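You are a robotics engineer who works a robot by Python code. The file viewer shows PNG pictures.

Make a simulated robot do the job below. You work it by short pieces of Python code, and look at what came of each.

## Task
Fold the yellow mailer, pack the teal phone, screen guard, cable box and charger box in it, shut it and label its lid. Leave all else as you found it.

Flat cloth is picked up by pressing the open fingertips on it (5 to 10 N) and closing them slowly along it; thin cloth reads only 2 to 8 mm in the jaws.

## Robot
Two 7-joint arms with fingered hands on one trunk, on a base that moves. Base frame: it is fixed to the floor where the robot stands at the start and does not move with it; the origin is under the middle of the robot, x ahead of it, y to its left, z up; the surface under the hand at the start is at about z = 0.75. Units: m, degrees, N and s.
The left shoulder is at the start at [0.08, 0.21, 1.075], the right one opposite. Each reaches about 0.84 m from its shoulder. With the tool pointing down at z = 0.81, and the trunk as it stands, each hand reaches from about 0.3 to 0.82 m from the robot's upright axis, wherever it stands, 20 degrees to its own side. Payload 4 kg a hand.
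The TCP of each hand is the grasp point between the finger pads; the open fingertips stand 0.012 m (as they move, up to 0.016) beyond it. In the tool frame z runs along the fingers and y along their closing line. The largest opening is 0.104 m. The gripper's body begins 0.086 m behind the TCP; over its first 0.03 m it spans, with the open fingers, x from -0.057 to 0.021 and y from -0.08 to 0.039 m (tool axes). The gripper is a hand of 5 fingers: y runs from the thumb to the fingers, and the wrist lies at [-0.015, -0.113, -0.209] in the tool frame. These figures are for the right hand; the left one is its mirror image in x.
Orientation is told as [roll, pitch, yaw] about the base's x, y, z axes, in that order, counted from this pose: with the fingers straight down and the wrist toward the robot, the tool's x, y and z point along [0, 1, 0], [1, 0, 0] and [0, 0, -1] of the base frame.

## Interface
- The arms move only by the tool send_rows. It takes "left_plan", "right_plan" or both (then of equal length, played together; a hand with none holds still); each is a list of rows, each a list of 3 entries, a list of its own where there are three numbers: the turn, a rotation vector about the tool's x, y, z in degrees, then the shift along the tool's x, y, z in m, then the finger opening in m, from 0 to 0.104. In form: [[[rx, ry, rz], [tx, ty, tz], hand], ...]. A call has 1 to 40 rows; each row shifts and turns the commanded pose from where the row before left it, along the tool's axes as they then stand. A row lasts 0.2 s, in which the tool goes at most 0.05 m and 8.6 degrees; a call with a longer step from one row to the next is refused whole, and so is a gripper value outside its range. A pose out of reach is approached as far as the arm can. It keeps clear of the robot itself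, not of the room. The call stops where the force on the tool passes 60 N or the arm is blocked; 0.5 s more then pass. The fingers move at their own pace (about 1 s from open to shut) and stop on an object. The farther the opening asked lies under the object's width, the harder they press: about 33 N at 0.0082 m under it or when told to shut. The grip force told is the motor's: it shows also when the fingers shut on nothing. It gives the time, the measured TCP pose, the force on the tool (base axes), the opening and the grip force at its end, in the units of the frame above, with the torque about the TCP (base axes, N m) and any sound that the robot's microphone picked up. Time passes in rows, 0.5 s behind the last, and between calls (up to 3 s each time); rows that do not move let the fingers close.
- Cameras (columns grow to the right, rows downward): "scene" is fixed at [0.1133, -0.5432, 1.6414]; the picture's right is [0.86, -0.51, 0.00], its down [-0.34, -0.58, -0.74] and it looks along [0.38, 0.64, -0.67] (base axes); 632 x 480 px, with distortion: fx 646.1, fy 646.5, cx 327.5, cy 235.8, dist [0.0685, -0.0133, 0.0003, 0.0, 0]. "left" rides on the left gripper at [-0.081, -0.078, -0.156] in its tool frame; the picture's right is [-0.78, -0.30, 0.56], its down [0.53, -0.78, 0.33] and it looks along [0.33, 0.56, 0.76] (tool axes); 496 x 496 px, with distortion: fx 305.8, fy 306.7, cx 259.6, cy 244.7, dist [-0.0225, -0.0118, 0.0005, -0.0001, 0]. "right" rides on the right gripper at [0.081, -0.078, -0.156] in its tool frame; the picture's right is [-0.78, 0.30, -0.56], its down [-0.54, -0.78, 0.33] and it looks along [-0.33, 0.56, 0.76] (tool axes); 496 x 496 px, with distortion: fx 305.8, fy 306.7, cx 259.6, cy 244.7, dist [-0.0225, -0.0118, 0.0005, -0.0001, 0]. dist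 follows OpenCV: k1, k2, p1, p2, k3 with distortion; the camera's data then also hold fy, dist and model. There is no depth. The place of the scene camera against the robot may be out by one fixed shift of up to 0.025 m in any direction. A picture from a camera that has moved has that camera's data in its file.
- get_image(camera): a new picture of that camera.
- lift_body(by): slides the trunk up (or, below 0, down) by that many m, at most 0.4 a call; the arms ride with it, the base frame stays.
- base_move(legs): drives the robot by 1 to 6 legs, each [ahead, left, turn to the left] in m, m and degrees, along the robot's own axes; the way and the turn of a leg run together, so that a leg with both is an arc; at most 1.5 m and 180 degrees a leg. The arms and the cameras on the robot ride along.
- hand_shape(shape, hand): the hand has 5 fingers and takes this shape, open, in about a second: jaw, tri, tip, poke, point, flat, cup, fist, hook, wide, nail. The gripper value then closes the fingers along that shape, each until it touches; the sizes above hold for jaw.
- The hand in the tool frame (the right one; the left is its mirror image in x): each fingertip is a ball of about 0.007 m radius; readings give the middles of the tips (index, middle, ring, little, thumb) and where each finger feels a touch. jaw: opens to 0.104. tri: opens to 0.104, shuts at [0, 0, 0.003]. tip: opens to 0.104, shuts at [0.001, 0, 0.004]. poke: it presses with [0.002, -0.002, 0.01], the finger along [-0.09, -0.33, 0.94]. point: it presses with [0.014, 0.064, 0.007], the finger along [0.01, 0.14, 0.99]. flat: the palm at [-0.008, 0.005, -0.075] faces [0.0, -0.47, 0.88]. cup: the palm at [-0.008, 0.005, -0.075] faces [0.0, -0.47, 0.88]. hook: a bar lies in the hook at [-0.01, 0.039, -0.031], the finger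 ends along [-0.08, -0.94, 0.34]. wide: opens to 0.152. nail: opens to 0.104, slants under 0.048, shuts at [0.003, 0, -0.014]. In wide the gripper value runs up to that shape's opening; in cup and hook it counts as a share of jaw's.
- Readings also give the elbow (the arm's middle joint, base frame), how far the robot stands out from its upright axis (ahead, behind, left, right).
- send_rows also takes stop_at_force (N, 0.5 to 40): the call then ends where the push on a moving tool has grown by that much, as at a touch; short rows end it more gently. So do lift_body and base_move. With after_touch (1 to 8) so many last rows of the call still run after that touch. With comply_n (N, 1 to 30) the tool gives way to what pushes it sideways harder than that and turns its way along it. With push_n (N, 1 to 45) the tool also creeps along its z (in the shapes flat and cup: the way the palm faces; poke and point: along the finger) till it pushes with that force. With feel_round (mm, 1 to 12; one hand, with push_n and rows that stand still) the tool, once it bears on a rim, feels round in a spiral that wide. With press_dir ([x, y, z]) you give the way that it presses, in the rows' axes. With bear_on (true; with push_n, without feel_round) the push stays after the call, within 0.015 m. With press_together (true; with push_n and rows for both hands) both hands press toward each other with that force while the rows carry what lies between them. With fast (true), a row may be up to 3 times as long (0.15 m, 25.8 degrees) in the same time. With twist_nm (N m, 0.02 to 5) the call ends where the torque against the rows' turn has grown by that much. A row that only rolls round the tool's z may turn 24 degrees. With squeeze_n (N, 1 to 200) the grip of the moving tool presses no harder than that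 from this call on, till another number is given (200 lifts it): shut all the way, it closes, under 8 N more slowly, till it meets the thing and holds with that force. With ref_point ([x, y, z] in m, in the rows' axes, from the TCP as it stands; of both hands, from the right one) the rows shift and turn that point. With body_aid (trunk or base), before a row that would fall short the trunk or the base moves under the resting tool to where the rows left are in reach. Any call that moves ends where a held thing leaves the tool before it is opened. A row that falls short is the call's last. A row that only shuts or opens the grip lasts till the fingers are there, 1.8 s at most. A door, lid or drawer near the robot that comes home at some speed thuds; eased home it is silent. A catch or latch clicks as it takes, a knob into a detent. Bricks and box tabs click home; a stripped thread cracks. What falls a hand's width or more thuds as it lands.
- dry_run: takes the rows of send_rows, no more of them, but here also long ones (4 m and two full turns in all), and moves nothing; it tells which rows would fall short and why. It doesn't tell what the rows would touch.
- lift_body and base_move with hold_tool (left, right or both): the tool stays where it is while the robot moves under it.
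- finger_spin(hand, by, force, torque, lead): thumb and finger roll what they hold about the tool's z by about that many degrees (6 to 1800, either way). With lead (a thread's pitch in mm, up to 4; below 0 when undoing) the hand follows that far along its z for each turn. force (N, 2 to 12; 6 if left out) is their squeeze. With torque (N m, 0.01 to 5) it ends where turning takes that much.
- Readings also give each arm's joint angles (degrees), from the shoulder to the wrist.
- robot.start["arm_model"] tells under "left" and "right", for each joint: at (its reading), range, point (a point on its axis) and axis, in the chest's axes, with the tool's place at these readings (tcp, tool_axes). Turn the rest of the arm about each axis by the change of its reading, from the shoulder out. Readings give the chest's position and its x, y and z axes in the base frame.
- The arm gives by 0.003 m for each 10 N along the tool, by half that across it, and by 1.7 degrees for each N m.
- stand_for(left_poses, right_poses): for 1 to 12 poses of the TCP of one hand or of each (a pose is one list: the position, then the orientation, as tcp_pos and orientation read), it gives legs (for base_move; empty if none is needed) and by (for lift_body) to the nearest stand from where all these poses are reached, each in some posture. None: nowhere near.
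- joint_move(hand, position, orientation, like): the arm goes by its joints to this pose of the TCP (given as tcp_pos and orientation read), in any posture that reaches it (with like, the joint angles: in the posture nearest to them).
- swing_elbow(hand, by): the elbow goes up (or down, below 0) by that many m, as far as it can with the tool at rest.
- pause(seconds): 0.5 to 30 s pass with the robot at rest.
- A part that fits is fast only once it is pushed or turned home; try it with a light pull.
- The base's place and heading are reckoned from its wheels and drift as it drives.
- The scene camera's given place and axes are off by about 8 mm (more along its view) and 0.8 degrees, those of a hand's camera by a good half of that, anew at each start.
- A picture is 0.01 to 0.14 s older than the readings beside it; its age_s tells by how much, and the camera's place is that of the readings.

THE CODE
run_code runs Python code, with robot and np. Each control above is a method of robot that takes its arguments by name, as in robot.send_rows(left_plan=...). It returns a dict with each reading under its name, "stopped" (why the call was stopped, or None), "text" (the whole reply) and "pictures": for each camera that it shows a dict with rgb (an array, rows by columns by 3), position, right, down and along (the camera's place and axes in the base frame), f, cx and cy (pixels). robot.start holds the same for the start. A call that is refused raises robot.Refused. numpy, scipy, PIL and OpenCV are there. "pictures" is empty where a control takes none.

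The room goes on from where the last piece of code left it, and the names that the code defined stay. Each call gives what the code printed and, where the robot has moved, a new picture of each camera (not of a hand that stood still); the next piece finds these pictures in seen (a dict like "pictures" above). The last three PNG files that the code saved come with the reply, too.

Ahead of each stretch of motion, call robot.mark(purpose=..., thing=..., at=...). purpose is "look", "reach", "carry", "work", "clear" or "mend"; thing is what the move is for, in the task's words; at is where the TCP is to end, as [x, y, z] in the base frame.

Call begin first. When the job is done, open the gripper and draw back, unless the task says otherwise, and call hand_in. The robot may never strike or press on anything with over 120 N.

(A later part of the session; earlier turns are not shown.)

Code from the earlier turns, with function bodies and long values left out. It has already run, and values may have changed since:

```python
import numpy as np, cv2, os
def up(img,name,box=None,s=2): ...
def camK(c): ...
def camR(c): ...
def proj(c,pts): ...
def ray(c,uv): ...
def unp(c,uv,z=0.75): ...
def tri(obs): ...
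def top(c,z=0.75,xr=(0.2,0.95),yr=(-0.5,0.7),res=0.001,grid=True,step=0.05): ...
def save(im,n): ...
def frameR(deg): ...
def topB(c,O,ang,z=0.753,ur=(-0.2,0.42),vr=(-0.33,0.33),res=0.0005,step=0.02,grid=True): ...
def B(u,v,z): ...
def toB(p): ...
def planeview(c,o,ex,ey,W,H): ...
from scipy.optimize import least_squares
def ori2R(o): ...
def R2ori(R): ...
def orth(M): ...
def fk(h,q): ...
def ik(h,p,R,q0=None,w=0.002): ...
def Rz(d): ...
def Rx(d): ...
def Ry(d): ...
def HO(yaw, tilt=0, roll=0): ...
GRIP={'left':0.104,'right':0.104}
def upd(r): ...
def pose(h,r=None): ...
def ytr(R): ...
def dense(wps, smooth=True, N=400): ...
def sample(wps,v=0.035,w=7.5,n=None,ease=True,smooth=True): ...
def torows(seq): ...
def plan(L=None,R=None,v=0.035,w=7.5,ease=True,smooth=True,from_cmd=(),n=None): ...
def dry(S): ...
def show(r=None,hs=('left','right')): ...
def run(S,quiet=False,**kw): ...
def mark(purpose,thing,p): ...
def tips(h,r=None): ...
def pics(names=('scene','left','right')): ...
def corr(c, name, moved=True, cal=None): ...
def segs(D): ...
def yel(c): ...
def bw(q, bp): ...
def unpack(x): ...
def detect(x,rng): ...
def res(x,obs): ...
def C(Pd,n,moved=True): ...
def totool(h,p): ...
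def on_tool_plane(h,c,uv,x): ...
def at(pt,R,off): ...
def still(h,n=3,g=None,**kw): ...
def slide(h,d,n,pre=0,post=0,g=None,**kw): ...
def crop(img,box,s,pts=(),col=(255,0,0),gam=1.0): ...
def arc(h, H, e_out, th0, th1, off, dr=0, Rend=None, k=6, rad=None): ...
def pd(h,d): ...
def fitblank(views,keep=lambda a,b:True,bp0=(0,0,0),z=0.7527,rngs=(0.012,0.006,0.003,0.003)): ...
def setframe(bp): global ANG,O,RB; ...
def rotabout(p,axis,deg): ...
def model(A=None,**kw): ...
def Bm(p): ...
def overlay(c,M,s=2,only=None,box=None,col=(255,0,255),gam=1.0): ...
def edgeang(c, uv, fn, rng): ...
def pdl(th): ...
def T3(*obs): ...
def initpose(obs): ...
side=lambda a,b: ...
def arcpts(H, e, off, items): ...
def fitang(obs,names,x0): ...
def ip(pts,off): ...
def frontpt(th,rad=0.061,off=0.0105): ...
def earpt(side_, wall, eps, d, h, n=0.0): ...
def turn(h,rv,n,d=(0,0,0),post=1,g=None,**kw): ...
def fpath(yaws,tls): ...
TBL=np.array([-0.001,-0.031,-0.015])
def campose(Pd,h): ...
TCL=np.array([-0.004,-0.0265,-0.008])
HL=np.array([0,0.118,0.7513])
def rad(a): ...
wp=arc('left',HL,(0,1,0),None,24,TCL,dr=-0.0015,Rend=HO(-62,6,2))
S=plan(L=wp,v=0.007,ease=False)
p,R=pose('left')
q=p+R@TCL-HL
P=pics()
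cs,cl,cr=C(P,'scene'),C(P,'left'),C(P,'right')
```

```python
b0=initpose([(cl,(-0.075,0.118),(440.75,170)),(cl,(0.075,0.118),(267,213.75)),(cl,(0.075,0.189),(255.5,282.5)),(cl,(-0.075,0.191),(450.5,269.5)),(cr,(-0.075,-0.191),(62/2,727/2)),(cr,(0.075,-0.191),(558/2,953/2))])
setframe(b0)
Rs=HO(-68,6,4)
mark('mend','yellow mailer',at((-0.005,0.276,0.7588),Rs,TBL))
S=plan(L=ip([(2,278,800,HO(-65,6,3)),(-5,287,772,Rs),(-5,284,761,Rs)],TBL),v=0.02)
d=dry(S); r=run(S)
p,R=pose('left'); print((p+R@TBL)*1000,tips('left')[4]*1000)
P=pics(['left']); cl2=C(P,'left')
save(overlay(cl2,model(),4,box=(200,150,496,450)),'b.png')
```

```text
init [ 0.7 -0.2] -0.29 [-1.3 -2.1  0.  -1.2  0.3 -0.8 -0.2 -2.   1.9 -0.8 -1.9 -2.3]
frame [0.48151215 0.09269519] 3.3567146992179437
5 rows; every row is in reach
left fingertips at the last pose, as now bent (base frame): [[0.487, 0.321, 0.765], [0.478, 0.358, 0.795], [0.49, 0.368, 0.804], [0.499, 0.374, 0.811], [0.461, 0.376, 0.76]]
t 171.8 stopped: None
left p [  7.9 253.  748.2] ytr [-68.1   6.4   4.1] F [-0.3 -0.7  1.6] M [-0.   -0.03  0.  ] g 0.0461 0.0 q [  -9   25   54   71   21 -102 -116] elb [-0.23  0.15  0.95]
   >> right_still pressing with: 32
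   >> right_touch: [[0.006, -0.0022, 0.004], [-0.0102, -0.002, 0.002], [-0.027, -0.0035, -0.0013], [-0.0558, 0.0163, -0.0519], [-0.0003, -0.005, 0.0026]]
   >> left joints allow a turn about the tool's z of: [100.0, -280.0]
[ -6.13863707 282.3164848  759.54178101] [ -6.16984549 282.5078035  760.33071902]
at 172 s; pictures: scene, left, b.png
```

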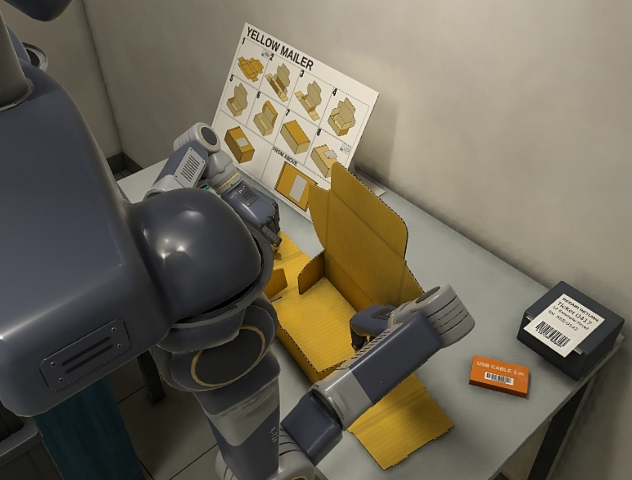

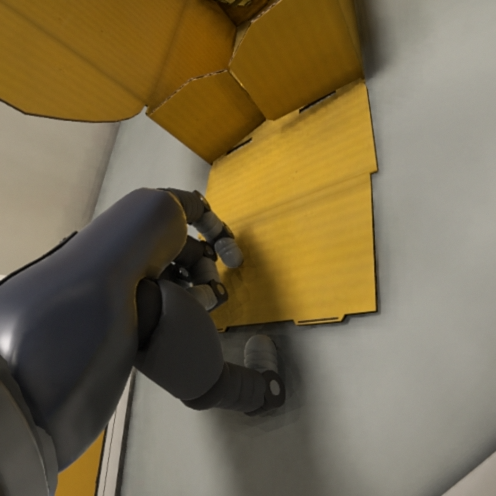

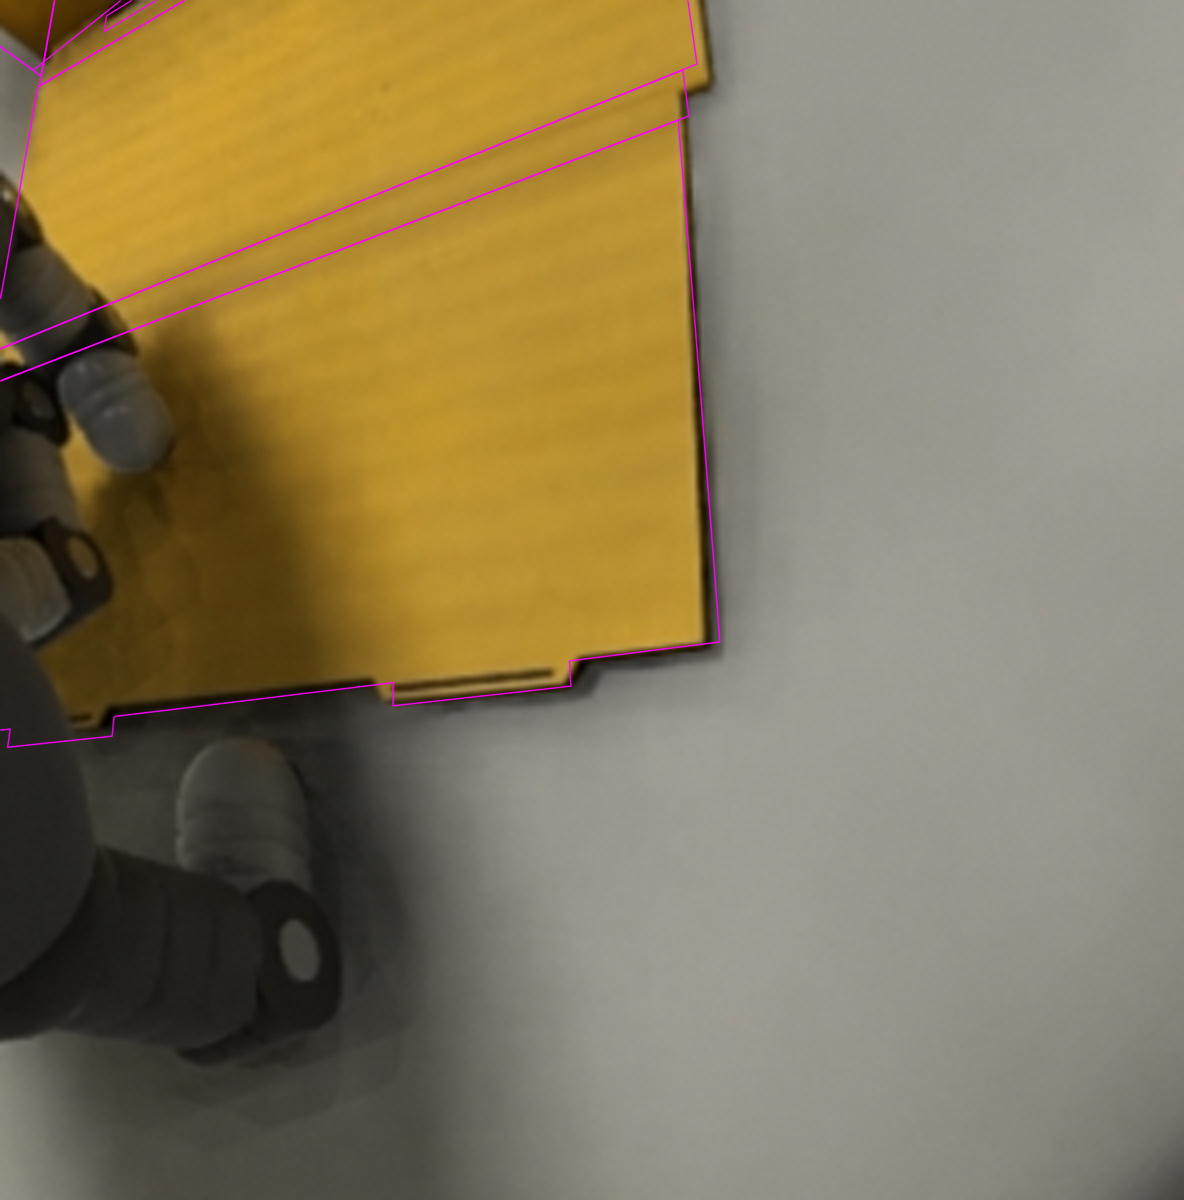

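```python
r=slide('left',(0,-0.0090,-0.0010),4,post=2)
p,R=pose('left'); print((p+R@TBL)*1000,tips('left')[4]*1000)
P=pics(['left']); cl2=C(P,'left')
save(overlay(cl2,model(),5,box=(200,270,400,420)),'b.png')
```

```text
t 173.1 stopped: None
left p [  8.8 246.4 746.7] ytr [-68.    6.1   4.1] F [-0.5  1.4  2. ] M [ 0.06 -0.01  0.  ] g 0.0446 0.1 q [ -11   24   54   71   22 -101 -114] elb [-0.23  0.14  0.95]
   >> left_mean force: [-0.37, 0.71, 1.53]
   >> left_touch: [-, -, -, -, [-0.0022, -0.0302, -0.0072]]
   >> right_mean force: [-0.28, -1.01, 31.46]
   >> right_still pressing with: 32
   >> right_touch: [[0.0053, -0.0023, 0.0036], [-0.0098, -0.0024, 0.0026], [-0.0266, -0.0039, -0.0013], [-0.0556, 0.0163, -0.0524], [0.0, -0.0043, 0.002]]
   >> left joints allow a turn about the tool's z of: [60.0, -280.0]
[ -5.25019045 275.67149138 758.21161943] [ -4.86090044 274.67195584 758.52686855]
at 173 s; pictures: scene, left, b.png
```

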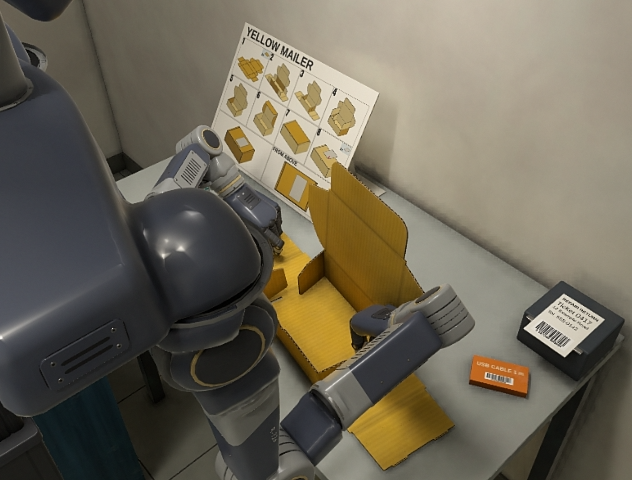

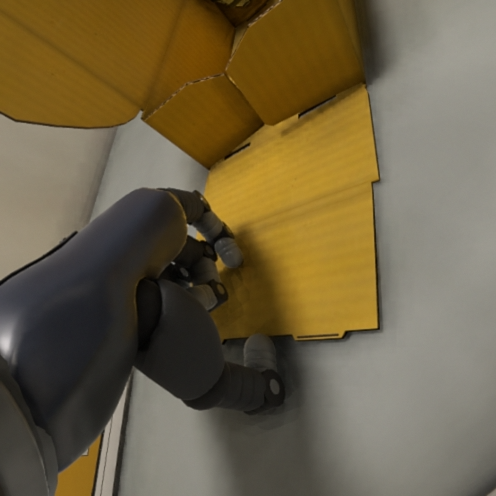

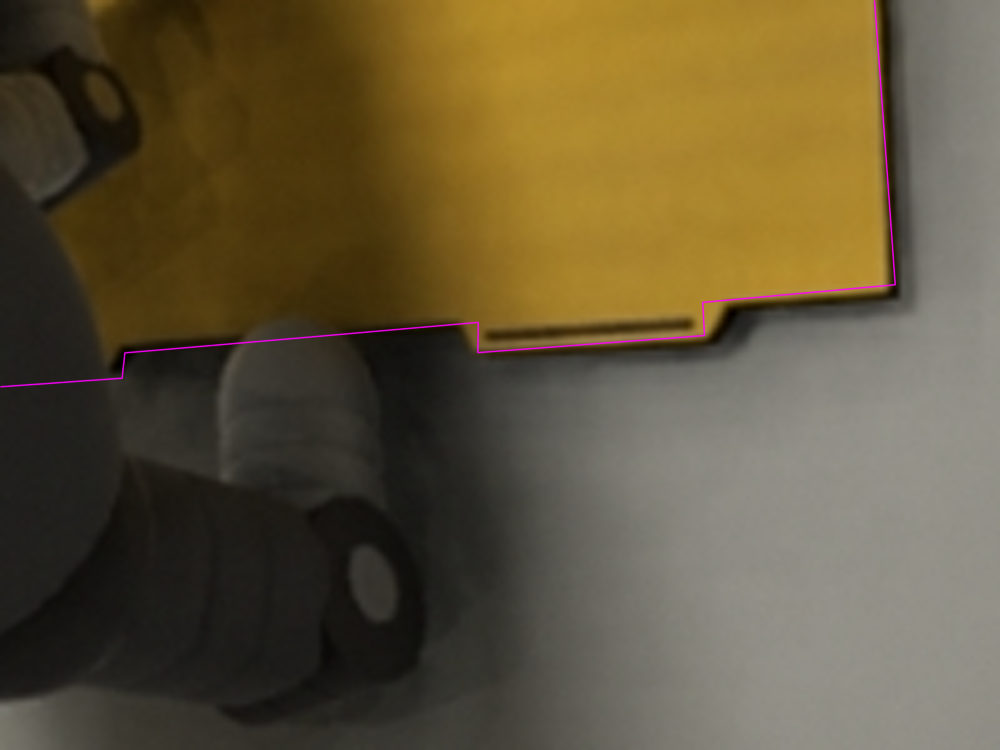

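```python
r=slide('left',(0,-0.003,0),2,post=2)
p,R=pose('left'); print((p+R@TBL)*1000,tips('left')[4]*1000)
P=pics(['left']); cl2=C(P,'left')
save(overlay(cl2,model(),5,box=(200,270,400,420)),'b.png')
```

```text
t 173.9 stopped: None
left p [ 10.  244.1 747.1] ytr [-68.    6.3   4.1] F [ 1.3  2.6 -0.7] M [ 0.    0.01 -0.06] g 0.0466 0.0 q [ -11   24   54   72   22 -101 -114] elb [-0.24  0.14  0.95]
   >> left_mean force: [-0.13, 3.7, 0.4]
   >> left_touch: [-, -, -, -, [-0.0045, -0.0263, -0.0095]]
   >> right_mean force: [-0.61, -2.2, 31.68]
   >> right_still pressing with: 32
   >> right_touch: [[0.006, -0.0013, 0.0036], [-0.0103, -0.0024, 0.0026], [-0.0271, -0.0035, -0.0006], [-0.0557, 0.0166, -0.0524], [0.0005, -0.0047, 0.0022]]
   >> left joints allow a turn about the tool's z of: [100.0, -280.0]
[ -4.09624255 273.43621062 758.49842859] [ -2.73769567 273.68835908 757.81962707]
at 174 s; pictures: scene, b.png
```

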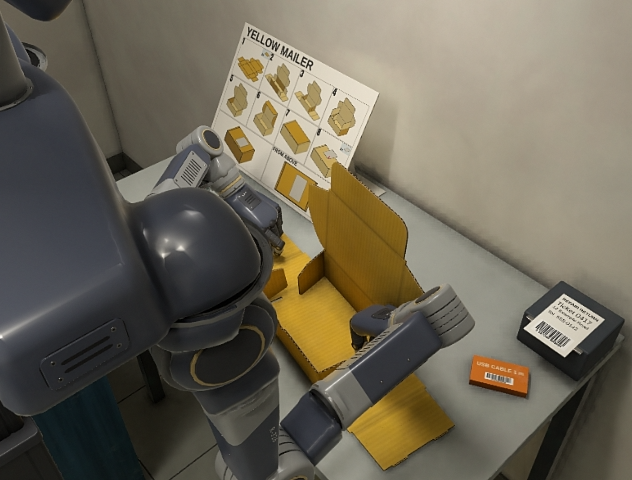

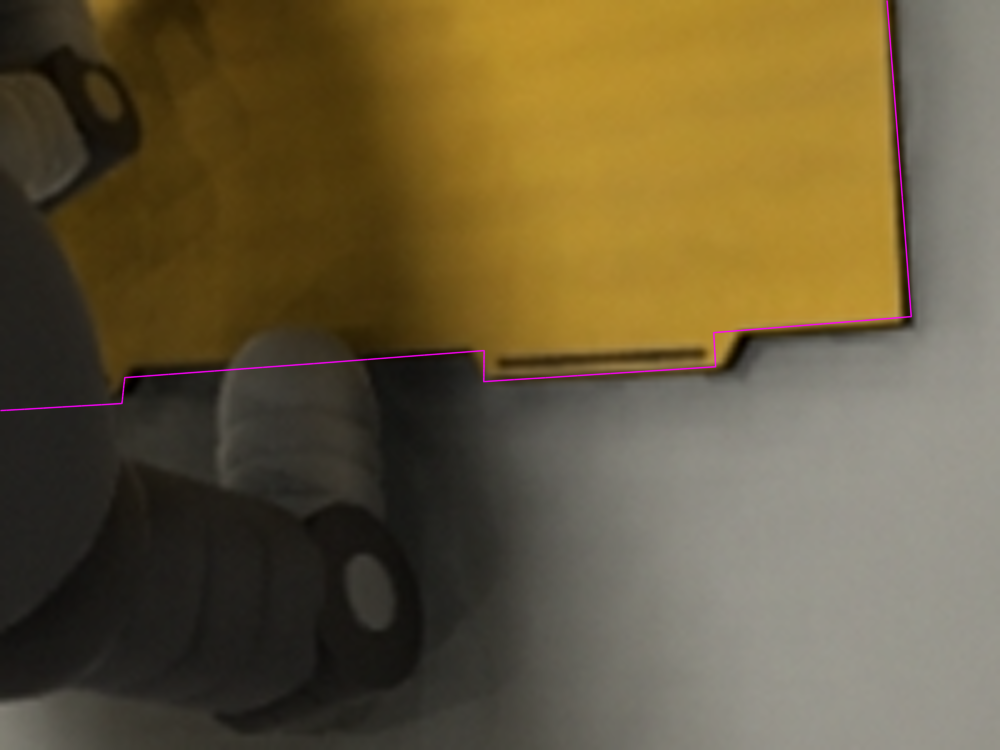

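```python
p,R=pose('left'); q=p+R@TCL-HL; r0=np.hypot(q[1],q[2]); a0=np.degrees(np.arctan2(q[2],q[1])); print(r0,a0)
items=[(a0+da,r0-dr/1000,(q[0],0,0),R) for da,dr in [(1.5,0.6),(5,1.1),(10,1.7),(15,2.3),(20,2.9),(25,3.4),(30,3.9)]]
S=plan(L=arcpts(HL,(0,1,0),TCL,items),v=0.007)
d=dry(S)
mark('work','yellow mailer',S['left'][-1][0])
r=run(S)
p,R=pose('left'); q=p+R@TCL-HL; print(np.hypot(q[1],q[2])*1000,np.degrees(np.arctan2(q[2],q[1])))
P=pics(); cs,cl,cr=C(P,'scene'),C(P,'left'),C(P,'right')
save(overlay(cl,model(sL=22,tL=8,iL=8),2),'b.png')
```

```text
0.14962412940533845 0.20644475847894306
13 rows; every row is in reach
left fingertips at the last pose, as now bent (base frame): [[0.489, 0.285, 0.837], [0.48, 0.322, 0.867], [0.492, 0.332, 0.875], [0.502, 0.338, 0.883], [0.464, 0.34, 0.83]]
t 176.9 stopped: None
left p [  9.5 220.5 820.8] ytr [-68.1   6.3   4. ] F [-0.1  2.4  0.2] M [-0.01 -0.01 -0.06] g 0.0457 0.1 q [ -18   24   55   86   23 -111 -104] elb [-0.24  0.13  0.94]
   >> left_touch: [-, -, -, -, [-0.0054, -0.0258, -0.0091]]
   >> right_still pressing with: 32
   >> right_touch: [[0.0065, -0.0022, 0.004], [-0.0099, -0.0011, 0.0009], [-0.027, -0.0028, -0.0009], [-0.0552, 0.0161, -0.0521], [0.0002, -0.005, 0.002]]
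   >> left joints allow a turn about the tool's z of: [10.0, -290.0]
146.28461272815528 30.500893136651285
at 177 s; pictures: scene, left, b.png
```

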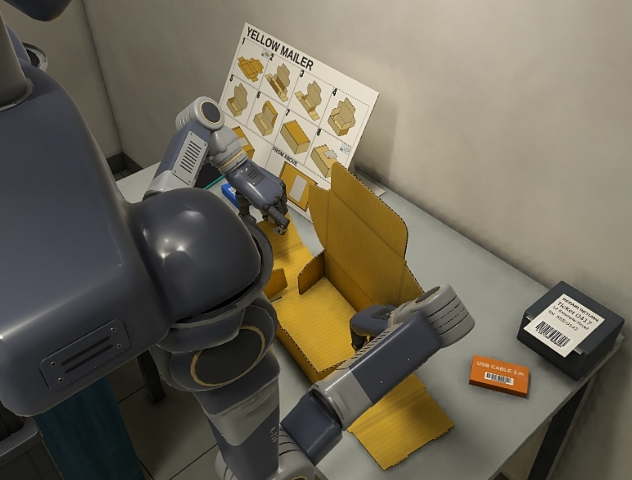

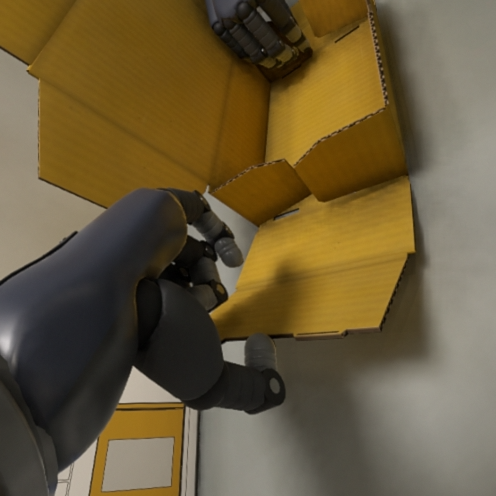

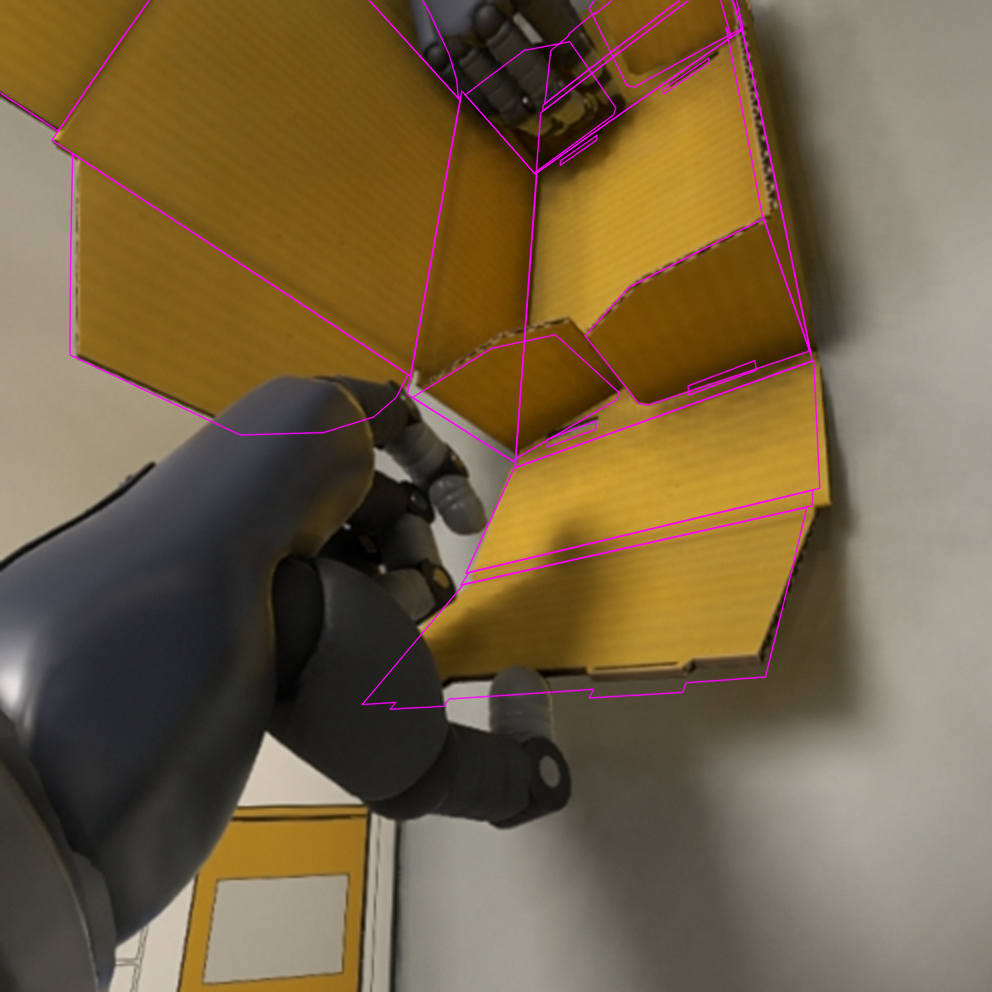

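```python
p,R=pose('left'); q=p+R@TCL-HL; r0=np.hypot(q[1],q[2]); a0=np.degrees(np.arctan2(q[2],q[1])); print(r0,a0)
items=[(a,r0-dr/1000,(q[0],0,0),HO(y,t,ro)) for a,dr,y,t,ro in [(37,0.3,-71,9,5),(45,0.7,-75,13,6),(55,1.2,-79,17,6),(65,2,-81,21,6),(75,3.5,-82,24,6),(85,6,-82,26,6),(94,9,-82,28,6)]]
S=plan(L=arcpts(HL,(0,1,0),TCL,items),v=0.011)
d=dry(S)
if 'every row is in reach' in d['text']:
    mark('work','yellow mailer',S['left'][-1][0])
    r=run(S); show()
    p,R=pose('left'); q=p+R@TCL-HL; print(np.hypot(q[1],q[2])*1000,np.degrees(np.arctan2(q[2],q[1])))
    P=pics(); cs,cl,cr=C(P,'scene'),C(P,'left'),C(P,'right')
    M=model(sL=86,tL=6,iL=6)
    save(overlay(cl,M,2),'b.png'); save(overlay(cr,M,2),'c.png')
```

```text
0.1462846127281553 30.500893136651285
17 rows; every row is in reach
left fingertips at the last pose, as now bent (base frame): [[0.483, 0.152, 0.918], [0.48, 0.198, 0.932], [0.493, 0.208, 0.94], [0.503, 0.215, 0.946], [0.472, 0.205, 0.891]]
t 180.7 stopped: None
left p [  5.3  79.  891.8] ytr [-82.1  27.6   6.1] F [-0.3  1.2 -0.2] M [ 0.    0.03 -0.02] g 0.0448 0.1 q [ -12   15   28   92   60 -107  -87] elb [-0.29  0.15  0.93]
   >> left_touch: [-, -, -, -, [-0.0068, -0.0254, -0.0067]]
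   >> right_still pressing with: 32
   >> right_touch: [[0.0061, -0.0013, 0.0037], [-0.01, -0.0018, 0.002], [-0.0274, -0.0034, -0.0011], [-0.0563, 0.016, -0.0524], [-0.0002, -0.0052, 0.002]]
   >> left joints allow a turn about the tool's z of: [140.0, -160.0]
t 180.7 stopped: None
left p [  5.3  79.  891.8] ytr [-82.1  27.6   6.1] F [-0.3  1.2 -0.2] M [ 0.    0.03 -0.02] g 0.0448 0.1 q [ -12   15   28   92   60 -107  -87] elb [-0.29  0.15  0.93]
right p [  11.  -109.1  774.6] ytr [93.3  0.3  2.9] F [ 0.2 -1.6 31.9] M [ 0.11 -0.75  0.13] g 0.0 33.2 q [ 10  11  -8  86  39 -96 -82] elb [-0.25 -0.26  0.92]
   >> left_touch: [-, -, -, -, [-0.0068, -0.0254, -0.0067]]
   >> right_still pressing with: 32
   >> right_touch: [[0.0061, -0.0013, 0.0037], [-0.01, -0.0018, 0.002], [-0.0274, -0.0034, -0.0011], [-0.0563, 0.016, -0.0524], [-0.0002, -0.0052, 0.002]]
   >> left joints allow a turn about the tool's z of: [140.0, -160.0]
135.51318957392095 95.47284017399393
at 181 s; pictures: scene, left, b.png, c.png
```

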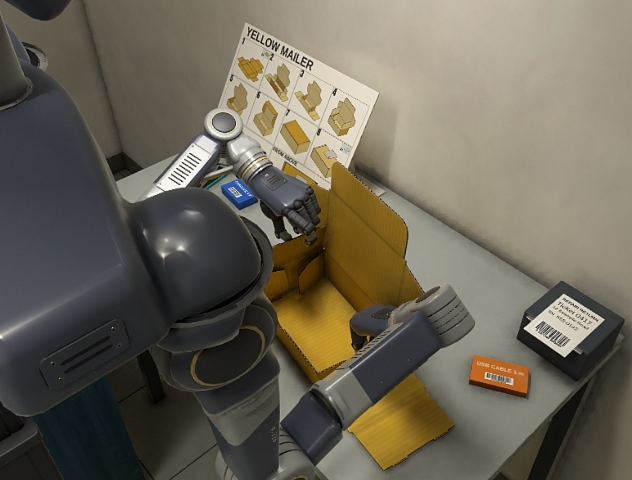

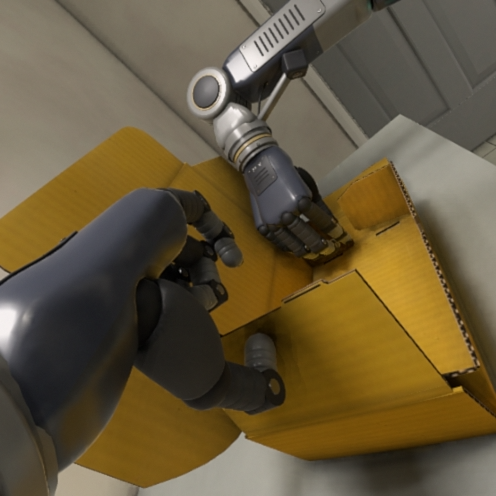

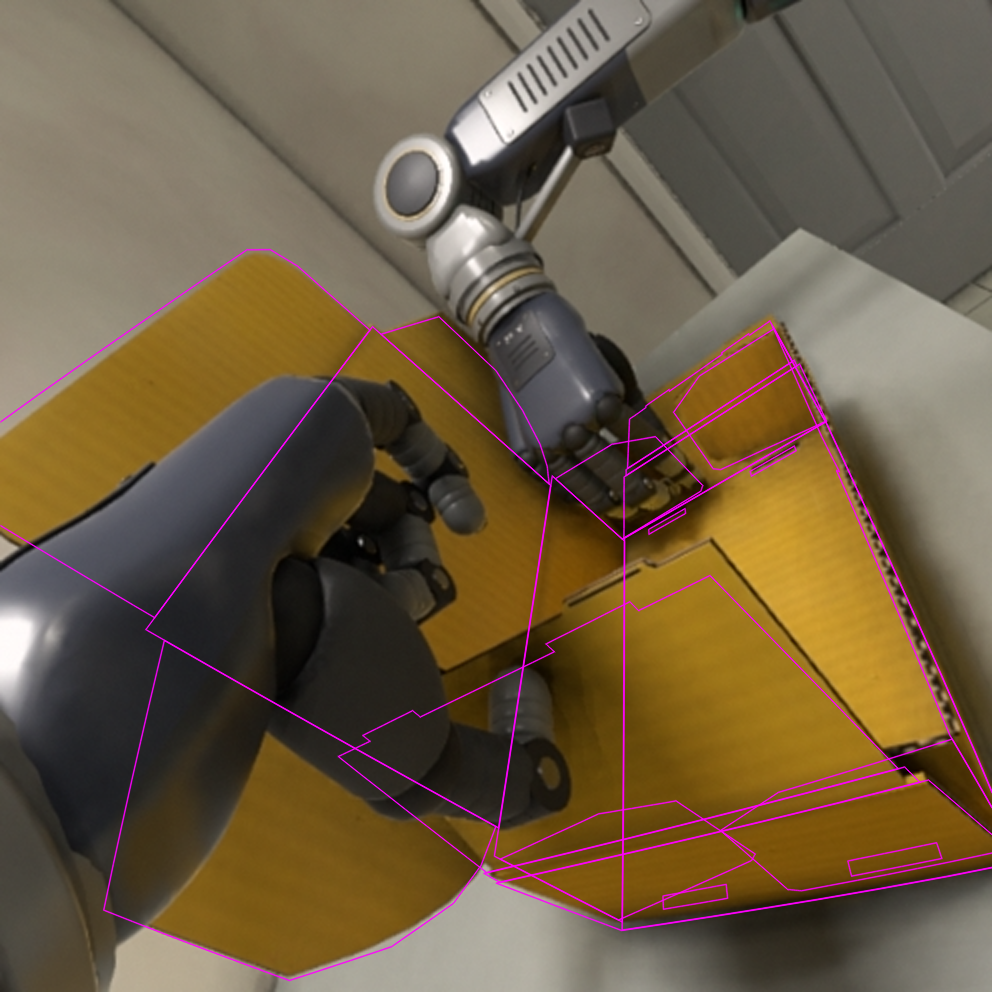

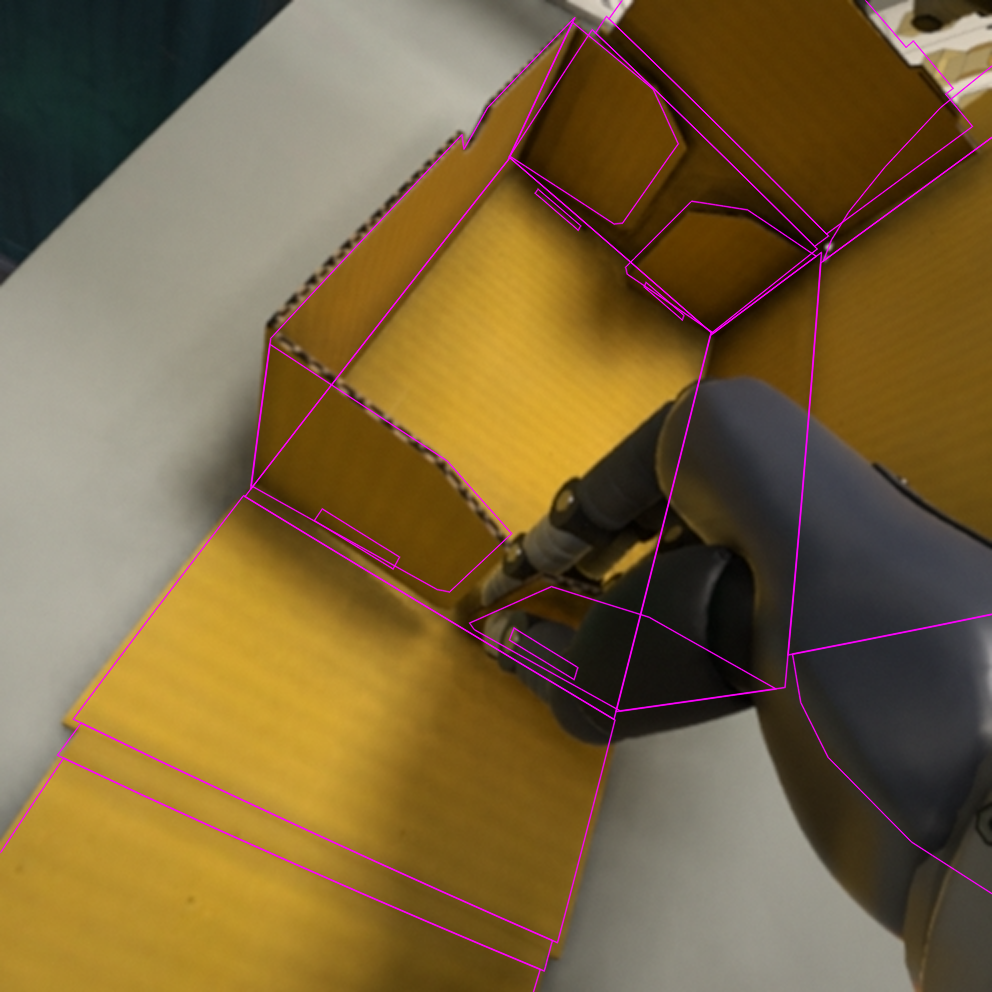

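```python
p,R=pose('left'); q=p+R@TCL-HL
items=[(a,rr,(q[0],0,0),HO(y,t,ro)) for a,rr,y,t,ro in [(82,0.137,-82,28,6),(68,0.139,-83,28,5),(55,0.141,-84,28,4),(44,0.143,-85,28,3),(38,0.156,-86,28,2)]]
wp=arcpts(HL,(0,1,0),TCL,items)+[(np.array([-0.012,0.270,0.846]),HO(-88,28,1)),(np.array([-0.012,0.318,0.826]),HO(-88,28,0))]
S=plan(L=wp,v=0.028)
d=dry(S)
if 'every row is in reach' in d['text']:
    mark('reach','yellow mailer',S['left'][-1][0])
    r=run(S)
    P=pics(); cs,cl,cr=C(P,'scene'),C(P,'left'),C(P,'right')
    M=model(sL=32,tL=6,iL=6)
    save(overlay(cl,M,2),'b.png'); save(overlay(cr,M,2),'c.png')
```

```text
11 rows; every row is in reach
left fingertips at the last pose, as now bent (base frame): [[0.45, 0.39, 0.852], [0.456, 0.436, 0.866], [0.471, 0.444, 0.871], [0.482, 0.45, 0.877], [0.445, 0.444, 0.825]]
t 183.2 stopped: None
left p [-12.9 319.5 826.8] ytr [-87.8  28.3   0. ] F [0.7 0.7 0.2] M [0.01 0.02 0.  ] g 0.0466 0.0 q [  49   46  -34   35   79 -115 -119] elb [-0.25  0.34  1.01]
   >> right_still pressing with: 32
   >> right_touch: [[0.006, -0.003, 0.0037], [-0.0098, -0.0021, 0.002], [-0.0271, -0.0032, -0.0009], [-0.0557, 0.0158, -0.0535], [0.0003, -0.0053, 0.0022]]
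   >> left joints allow a turn about the tool's z of: [50.0, -190.0]
at 183 s; pictures: scene, left, b.png, c.png
```

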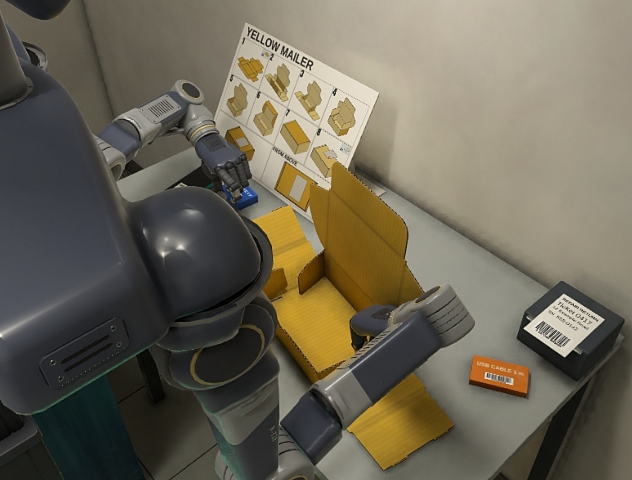

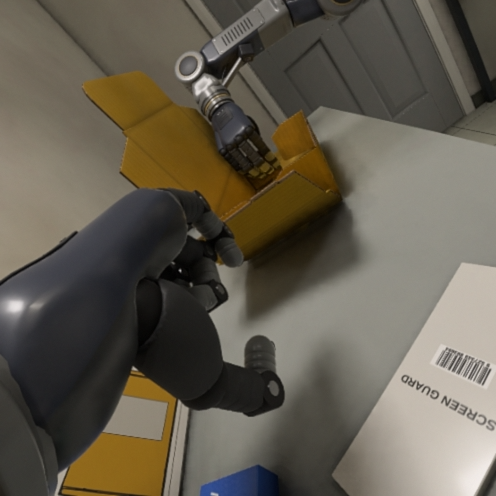

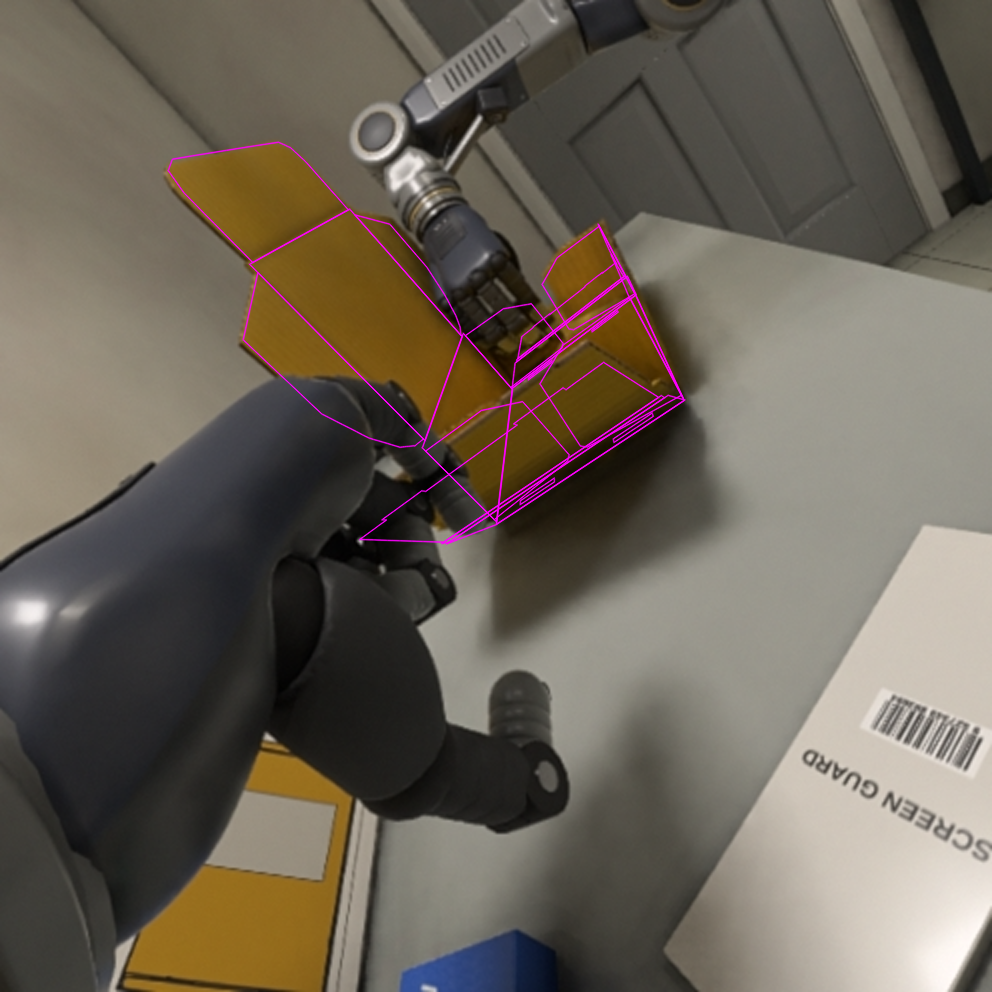

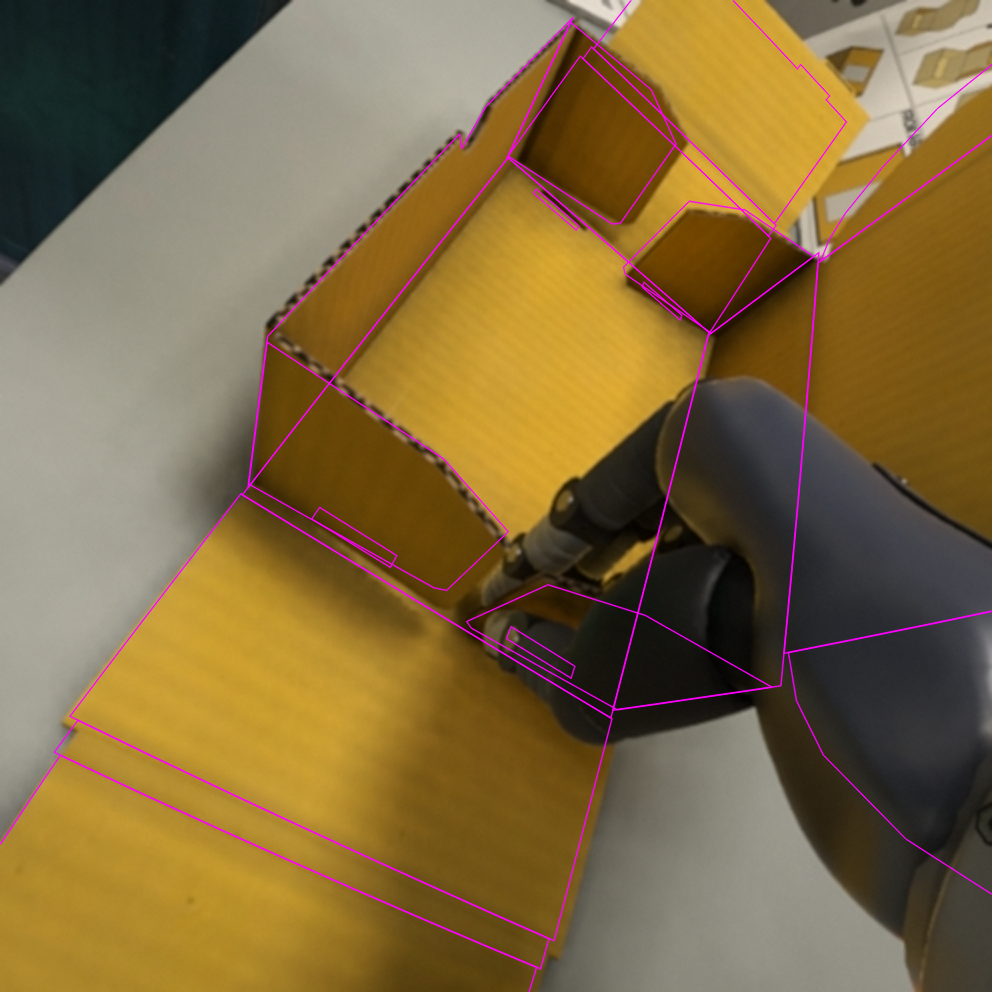

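```python
def rsf(x):
    M=model(sL=x[0],tL=x[1],iL=x[1])
    return np.r_[proj(cl,Bm(M['iL'][11]))[0]-np.array([589,342])/2, proj(cl,Bm(M['sL'][3]))[0]-np.array([660,382])/2, proj(cr,Bm(M['iL'][2]))[0]-np.array([868,120])/2]
s=least_squares(rsf,[35,8]); print(s.x,np.round(s.fun,1))
M=model(sL=s.x[0],tL=s.x[1],iL=s.x[1]); print(M['iL'][[1,2]]*1000)
mark('reach','yellow mailer',(-0.012,0.318,0.826))
r=upd(robot.hand_shape(shape='jaw',hand='left')); GRIP['left']=0.104; show(r,('left',))
print(r['left_fingertips']); print(tips('left')*1000)
```

```text
[37.3987159   4.70065914] [-0.4 -1.8 -0.3  0.3 -5.1 -3.4]
[[ 71.5        180.34026975 800.98576872]
 [ 69.         228.9430834  852.74257026]]
t 184.1 stopped: None
left p [-12.9 319.1 826.8] ytr [-87.8  28.1   0. ] F [-0.4  0.  -0.2] M [ 0.04 -0.04  0.  ] g 0.0914 0.1 q [  49   46  -34   36   79 -115 -119] elb [-0.25  0.34  1.  ]
   >> right_still pressing with: 32
   >> right_touch: [[0.0059, -0.0015, 0.0042], [-0.0102, -0.0022, 0.0025], [-0.0268, -0.0033, -0.0011], [-0.0561, 0.0157, -0.0528], [-0.0004, -0.0055, 0.0016]]
[[-0.005, 0.0559, 0.0033], [0.0113, 0.0503, 0.0043], [0.0272, 0.0528, 0.0025], [0.0455, 0.0484, -0.0155], [-0.0011, -0.0577, 0.0023]]
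[[-1.59548995e+01  2.68088563e+02  8.50218546e+02]
 [ 1.57683906e-01  2.73192063e+02  8.46698752e+02]
 [ 1.60986347e+01  2.72457977e+02  8.49464110e+02]
 [ 3.39008230e+01  2.85524389e+02  8.63269941e+02]
 [-1.59988010e+01  3.68844685e+02  7.97593723e+02]]
at 184 s; pictures: scene, left
```

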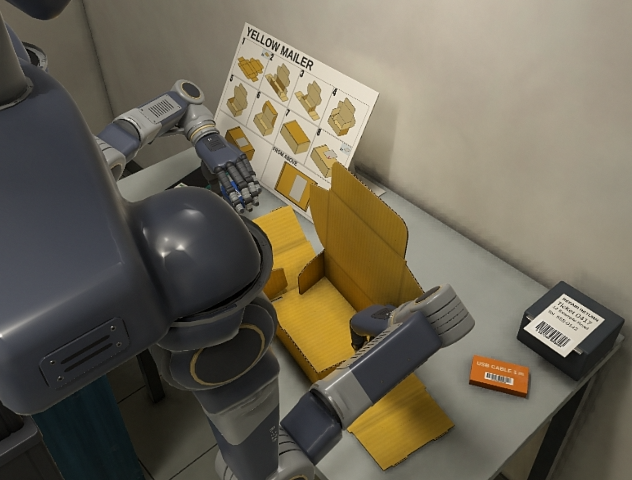

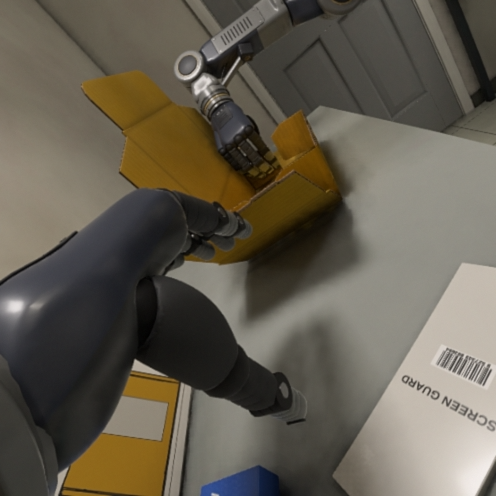

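```python
ZB_=751.25
def jawpose(sg,u,tip,thumb=None,tilt=None,g=None,yaw=None):
    # sg=+1: left wall (left hand), -1: right wall; tip, thumb: (w inward, zz above base) in mm
    if thumb is not None:
        d=np.array(tip,float)-np.array(thumb,float); g=max((np.hypot(*d)-15)/1000,0); tilt=np.degrees(np.arctan2(d[1],d[0]))
    R=HO(-sg*90 if yaw is None else yaw,tilt)
    pt=np.array([u,sg*(118-tip[0]),ZB_+tip[1]])/1000
    return (pt-R@np.array([0,0.007+g/2,0.0035]),R,g)
def rolltip(psi,s,n=8.25):
    a=np.radians(psi)
    return (8*np.sin(a/2)+s*np.sin(a)-n*np.cos(a), 71+8*np.cos(a/2)+s*np.cos(a)+n*np.sin(a))
def chordtip(al,r=130,n=8.25):
    a=np.radians(al); return (-(r*np.cos(a)+n*np.sin(a)), r*np.sin(a)-n*np.cos(a))
U0=-12
wp=[jawpose(1,U0,(-122,86),tilt=28,g=0.104)]+[jawpose(1,U0,chordtip(a),tilt=28,g=0.104) for a in (50,63,77,90)]
wp+=[jawpose(1,U0,rolltip(22,53),tilt=29,g=0.104),jawpose(1,U0,rolltip(45,53),tilt=31,g=0.094),jawpose(1,U0,rolltip(70,53),(-24,56)),jawpose(1,U0,rolltip(92,52),(-11,48))]
for w_ in wp: print(np.round(w_[0]*1000,1),ytr(w_[1]),round(w_[2],4))
S=plan(L=wp,v=0.014)
d=dry(S); print(np.round([s[2] for s in S['left']],4))
```

```text
[-12.  293.7 812.6] [-90.  28.   0.] 0.104
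[-12.  261.6 820.9] [-90.  28.   0.] 0.104
[-12.  238.1 838.7] [-90.  28.   0.] 0.104
[-12.  209.  851.5] [-90.  28.   0.] 0.104
[-12.  180.  856.6] [-90.  28.   0.] 0.104
[-12.  157.6 856.8] [-90.  29.  -0.] 0.104
[-12.  131.4 848.1] [-90.  31.   0.] 0.094
[-12.  105.7 834.2] [-90.   32.1  -0. ] 0.0742
[-12.   95.6 820.1] [-90.   26.9   0. ] 0.0624
19 rows; every row is in reach
left fingertips at the last pose, as now bent (base frame): [[0.46, 0.134, 0.842], [0.477, 0.133, 0.842], [0.493, 0.136, 0.846], [0.507, 0.149, 0.859], [0.46, 0.239, 0.79]]
[0.104  0.104  0.104  0.104  0.104  0.104  0.104  0.104  0.104  0.104
 0.104  0.104  0.104  0.104  0.0997 0.0947 0.0864 0.0771 0.0675 0.0624]
at 184 s; pictures: scene
```

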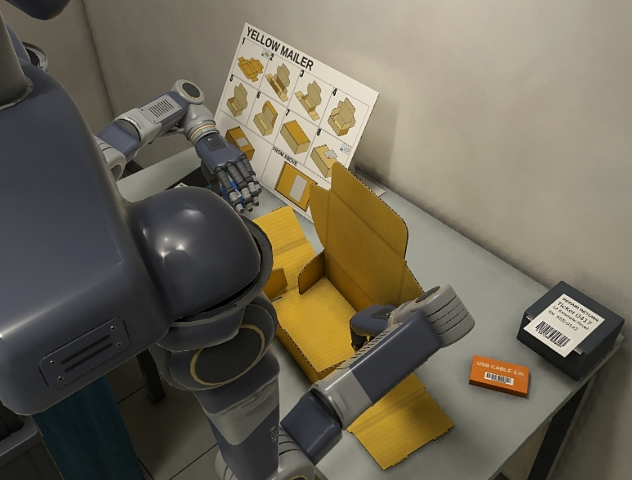

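```python
mark('work','yellow mailer',S['left'][-1][0])
r=run(S,squeeze_n=20); show()
print(tips('left')*1000)
P=pics(); cs,cl,cr=C(P,'scene'),C(P,'left'),C(P,'right')
M=model(sL=90,tL=46,iL=46)
save(overlay(cl,M,2),'b.png'); save(overlay(cr,M,2),'c.png')
```

```text
t 188.7 stopped: None
left p [-12.2  97.5 821.3] ytr [-90.1  26.7   0.3] F [-0.1  8.1  6.6] M [ 0.09 -0.04  0.02] g 0.0573 5.4 q [ 44  22 -46  73  79 -97 -95] elb [-0.29  0.25  0.94]
   >> left_touch: [[-0.005, 0.0334, 0.0101], [0.0109, 0.0364, 0.0128], -, -, [-0.0013, -0.0254, 0.0057]]
   >> right_still pressing with: 32
   >> right_touch: [[0.0057, -0.0012, 0.0038], [-0.0107, -0.0024, 0.002], [-0.0266, -0.0029, -0.002], [-0.0566, 0.0165, -0.0528], [-0.0003, -0.0061, 0.0015]]
   >> left joints allow a turn about the tool's z of: [100.0, -190.0]
t 188.7 stopped: None
left p [-12.2  97.5 821.3] ytr [-90.1  26.7   0.3] F [-0.1  8.1  6.6] M [ 0.09 -0.04  0.02] g 0.0573 5.4 q [ 44  22 -46  73  79 -97 -95] elb [-0.29  0.25  0.94]
right p [  12.7 -107.9  775.3] ytr [93.   0.3  3.3] F [ 1.4  0.2 30.4] M [ 0.09 -0.58  0.11] g 0.0 33.3 q [ 10  11  -8  86  39 -96 -81] elb [-0.25 -0.26  0.92]
   >> left_touch: [[-0.005, 0.0334, 0.0101], [0.0109, 0.0364, 0.0128], -, -, [-0.0013, -0.0254, 0.0057]]
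   >> right_still pressing with: 32
   >> right_touch: [[0.0057, -0.0012, 0.0038], [-0.0107, -0.0024, 0.002], [-0.0266, -0.0029, -0.002], [-0.0566, 0.0165, -0.0528], [-0.0003, -0.0061, 0.0015]]
   >> left joints allow a turn about the tool's z of: [100.0, -190.0]
[[-17.736348    62.13570169 834.01375538]
 [ -1.73712792  63.6772896  833.7719631 ]
 [ 14.84031875  64.91780787 838.2741155 ]
 [ 30.67864821  68.94788077 850.32425377]
 [-13.08521039 122.8510015  805.40467835]]
at 189 s; pictures: scene, left, b.png, c.png
```

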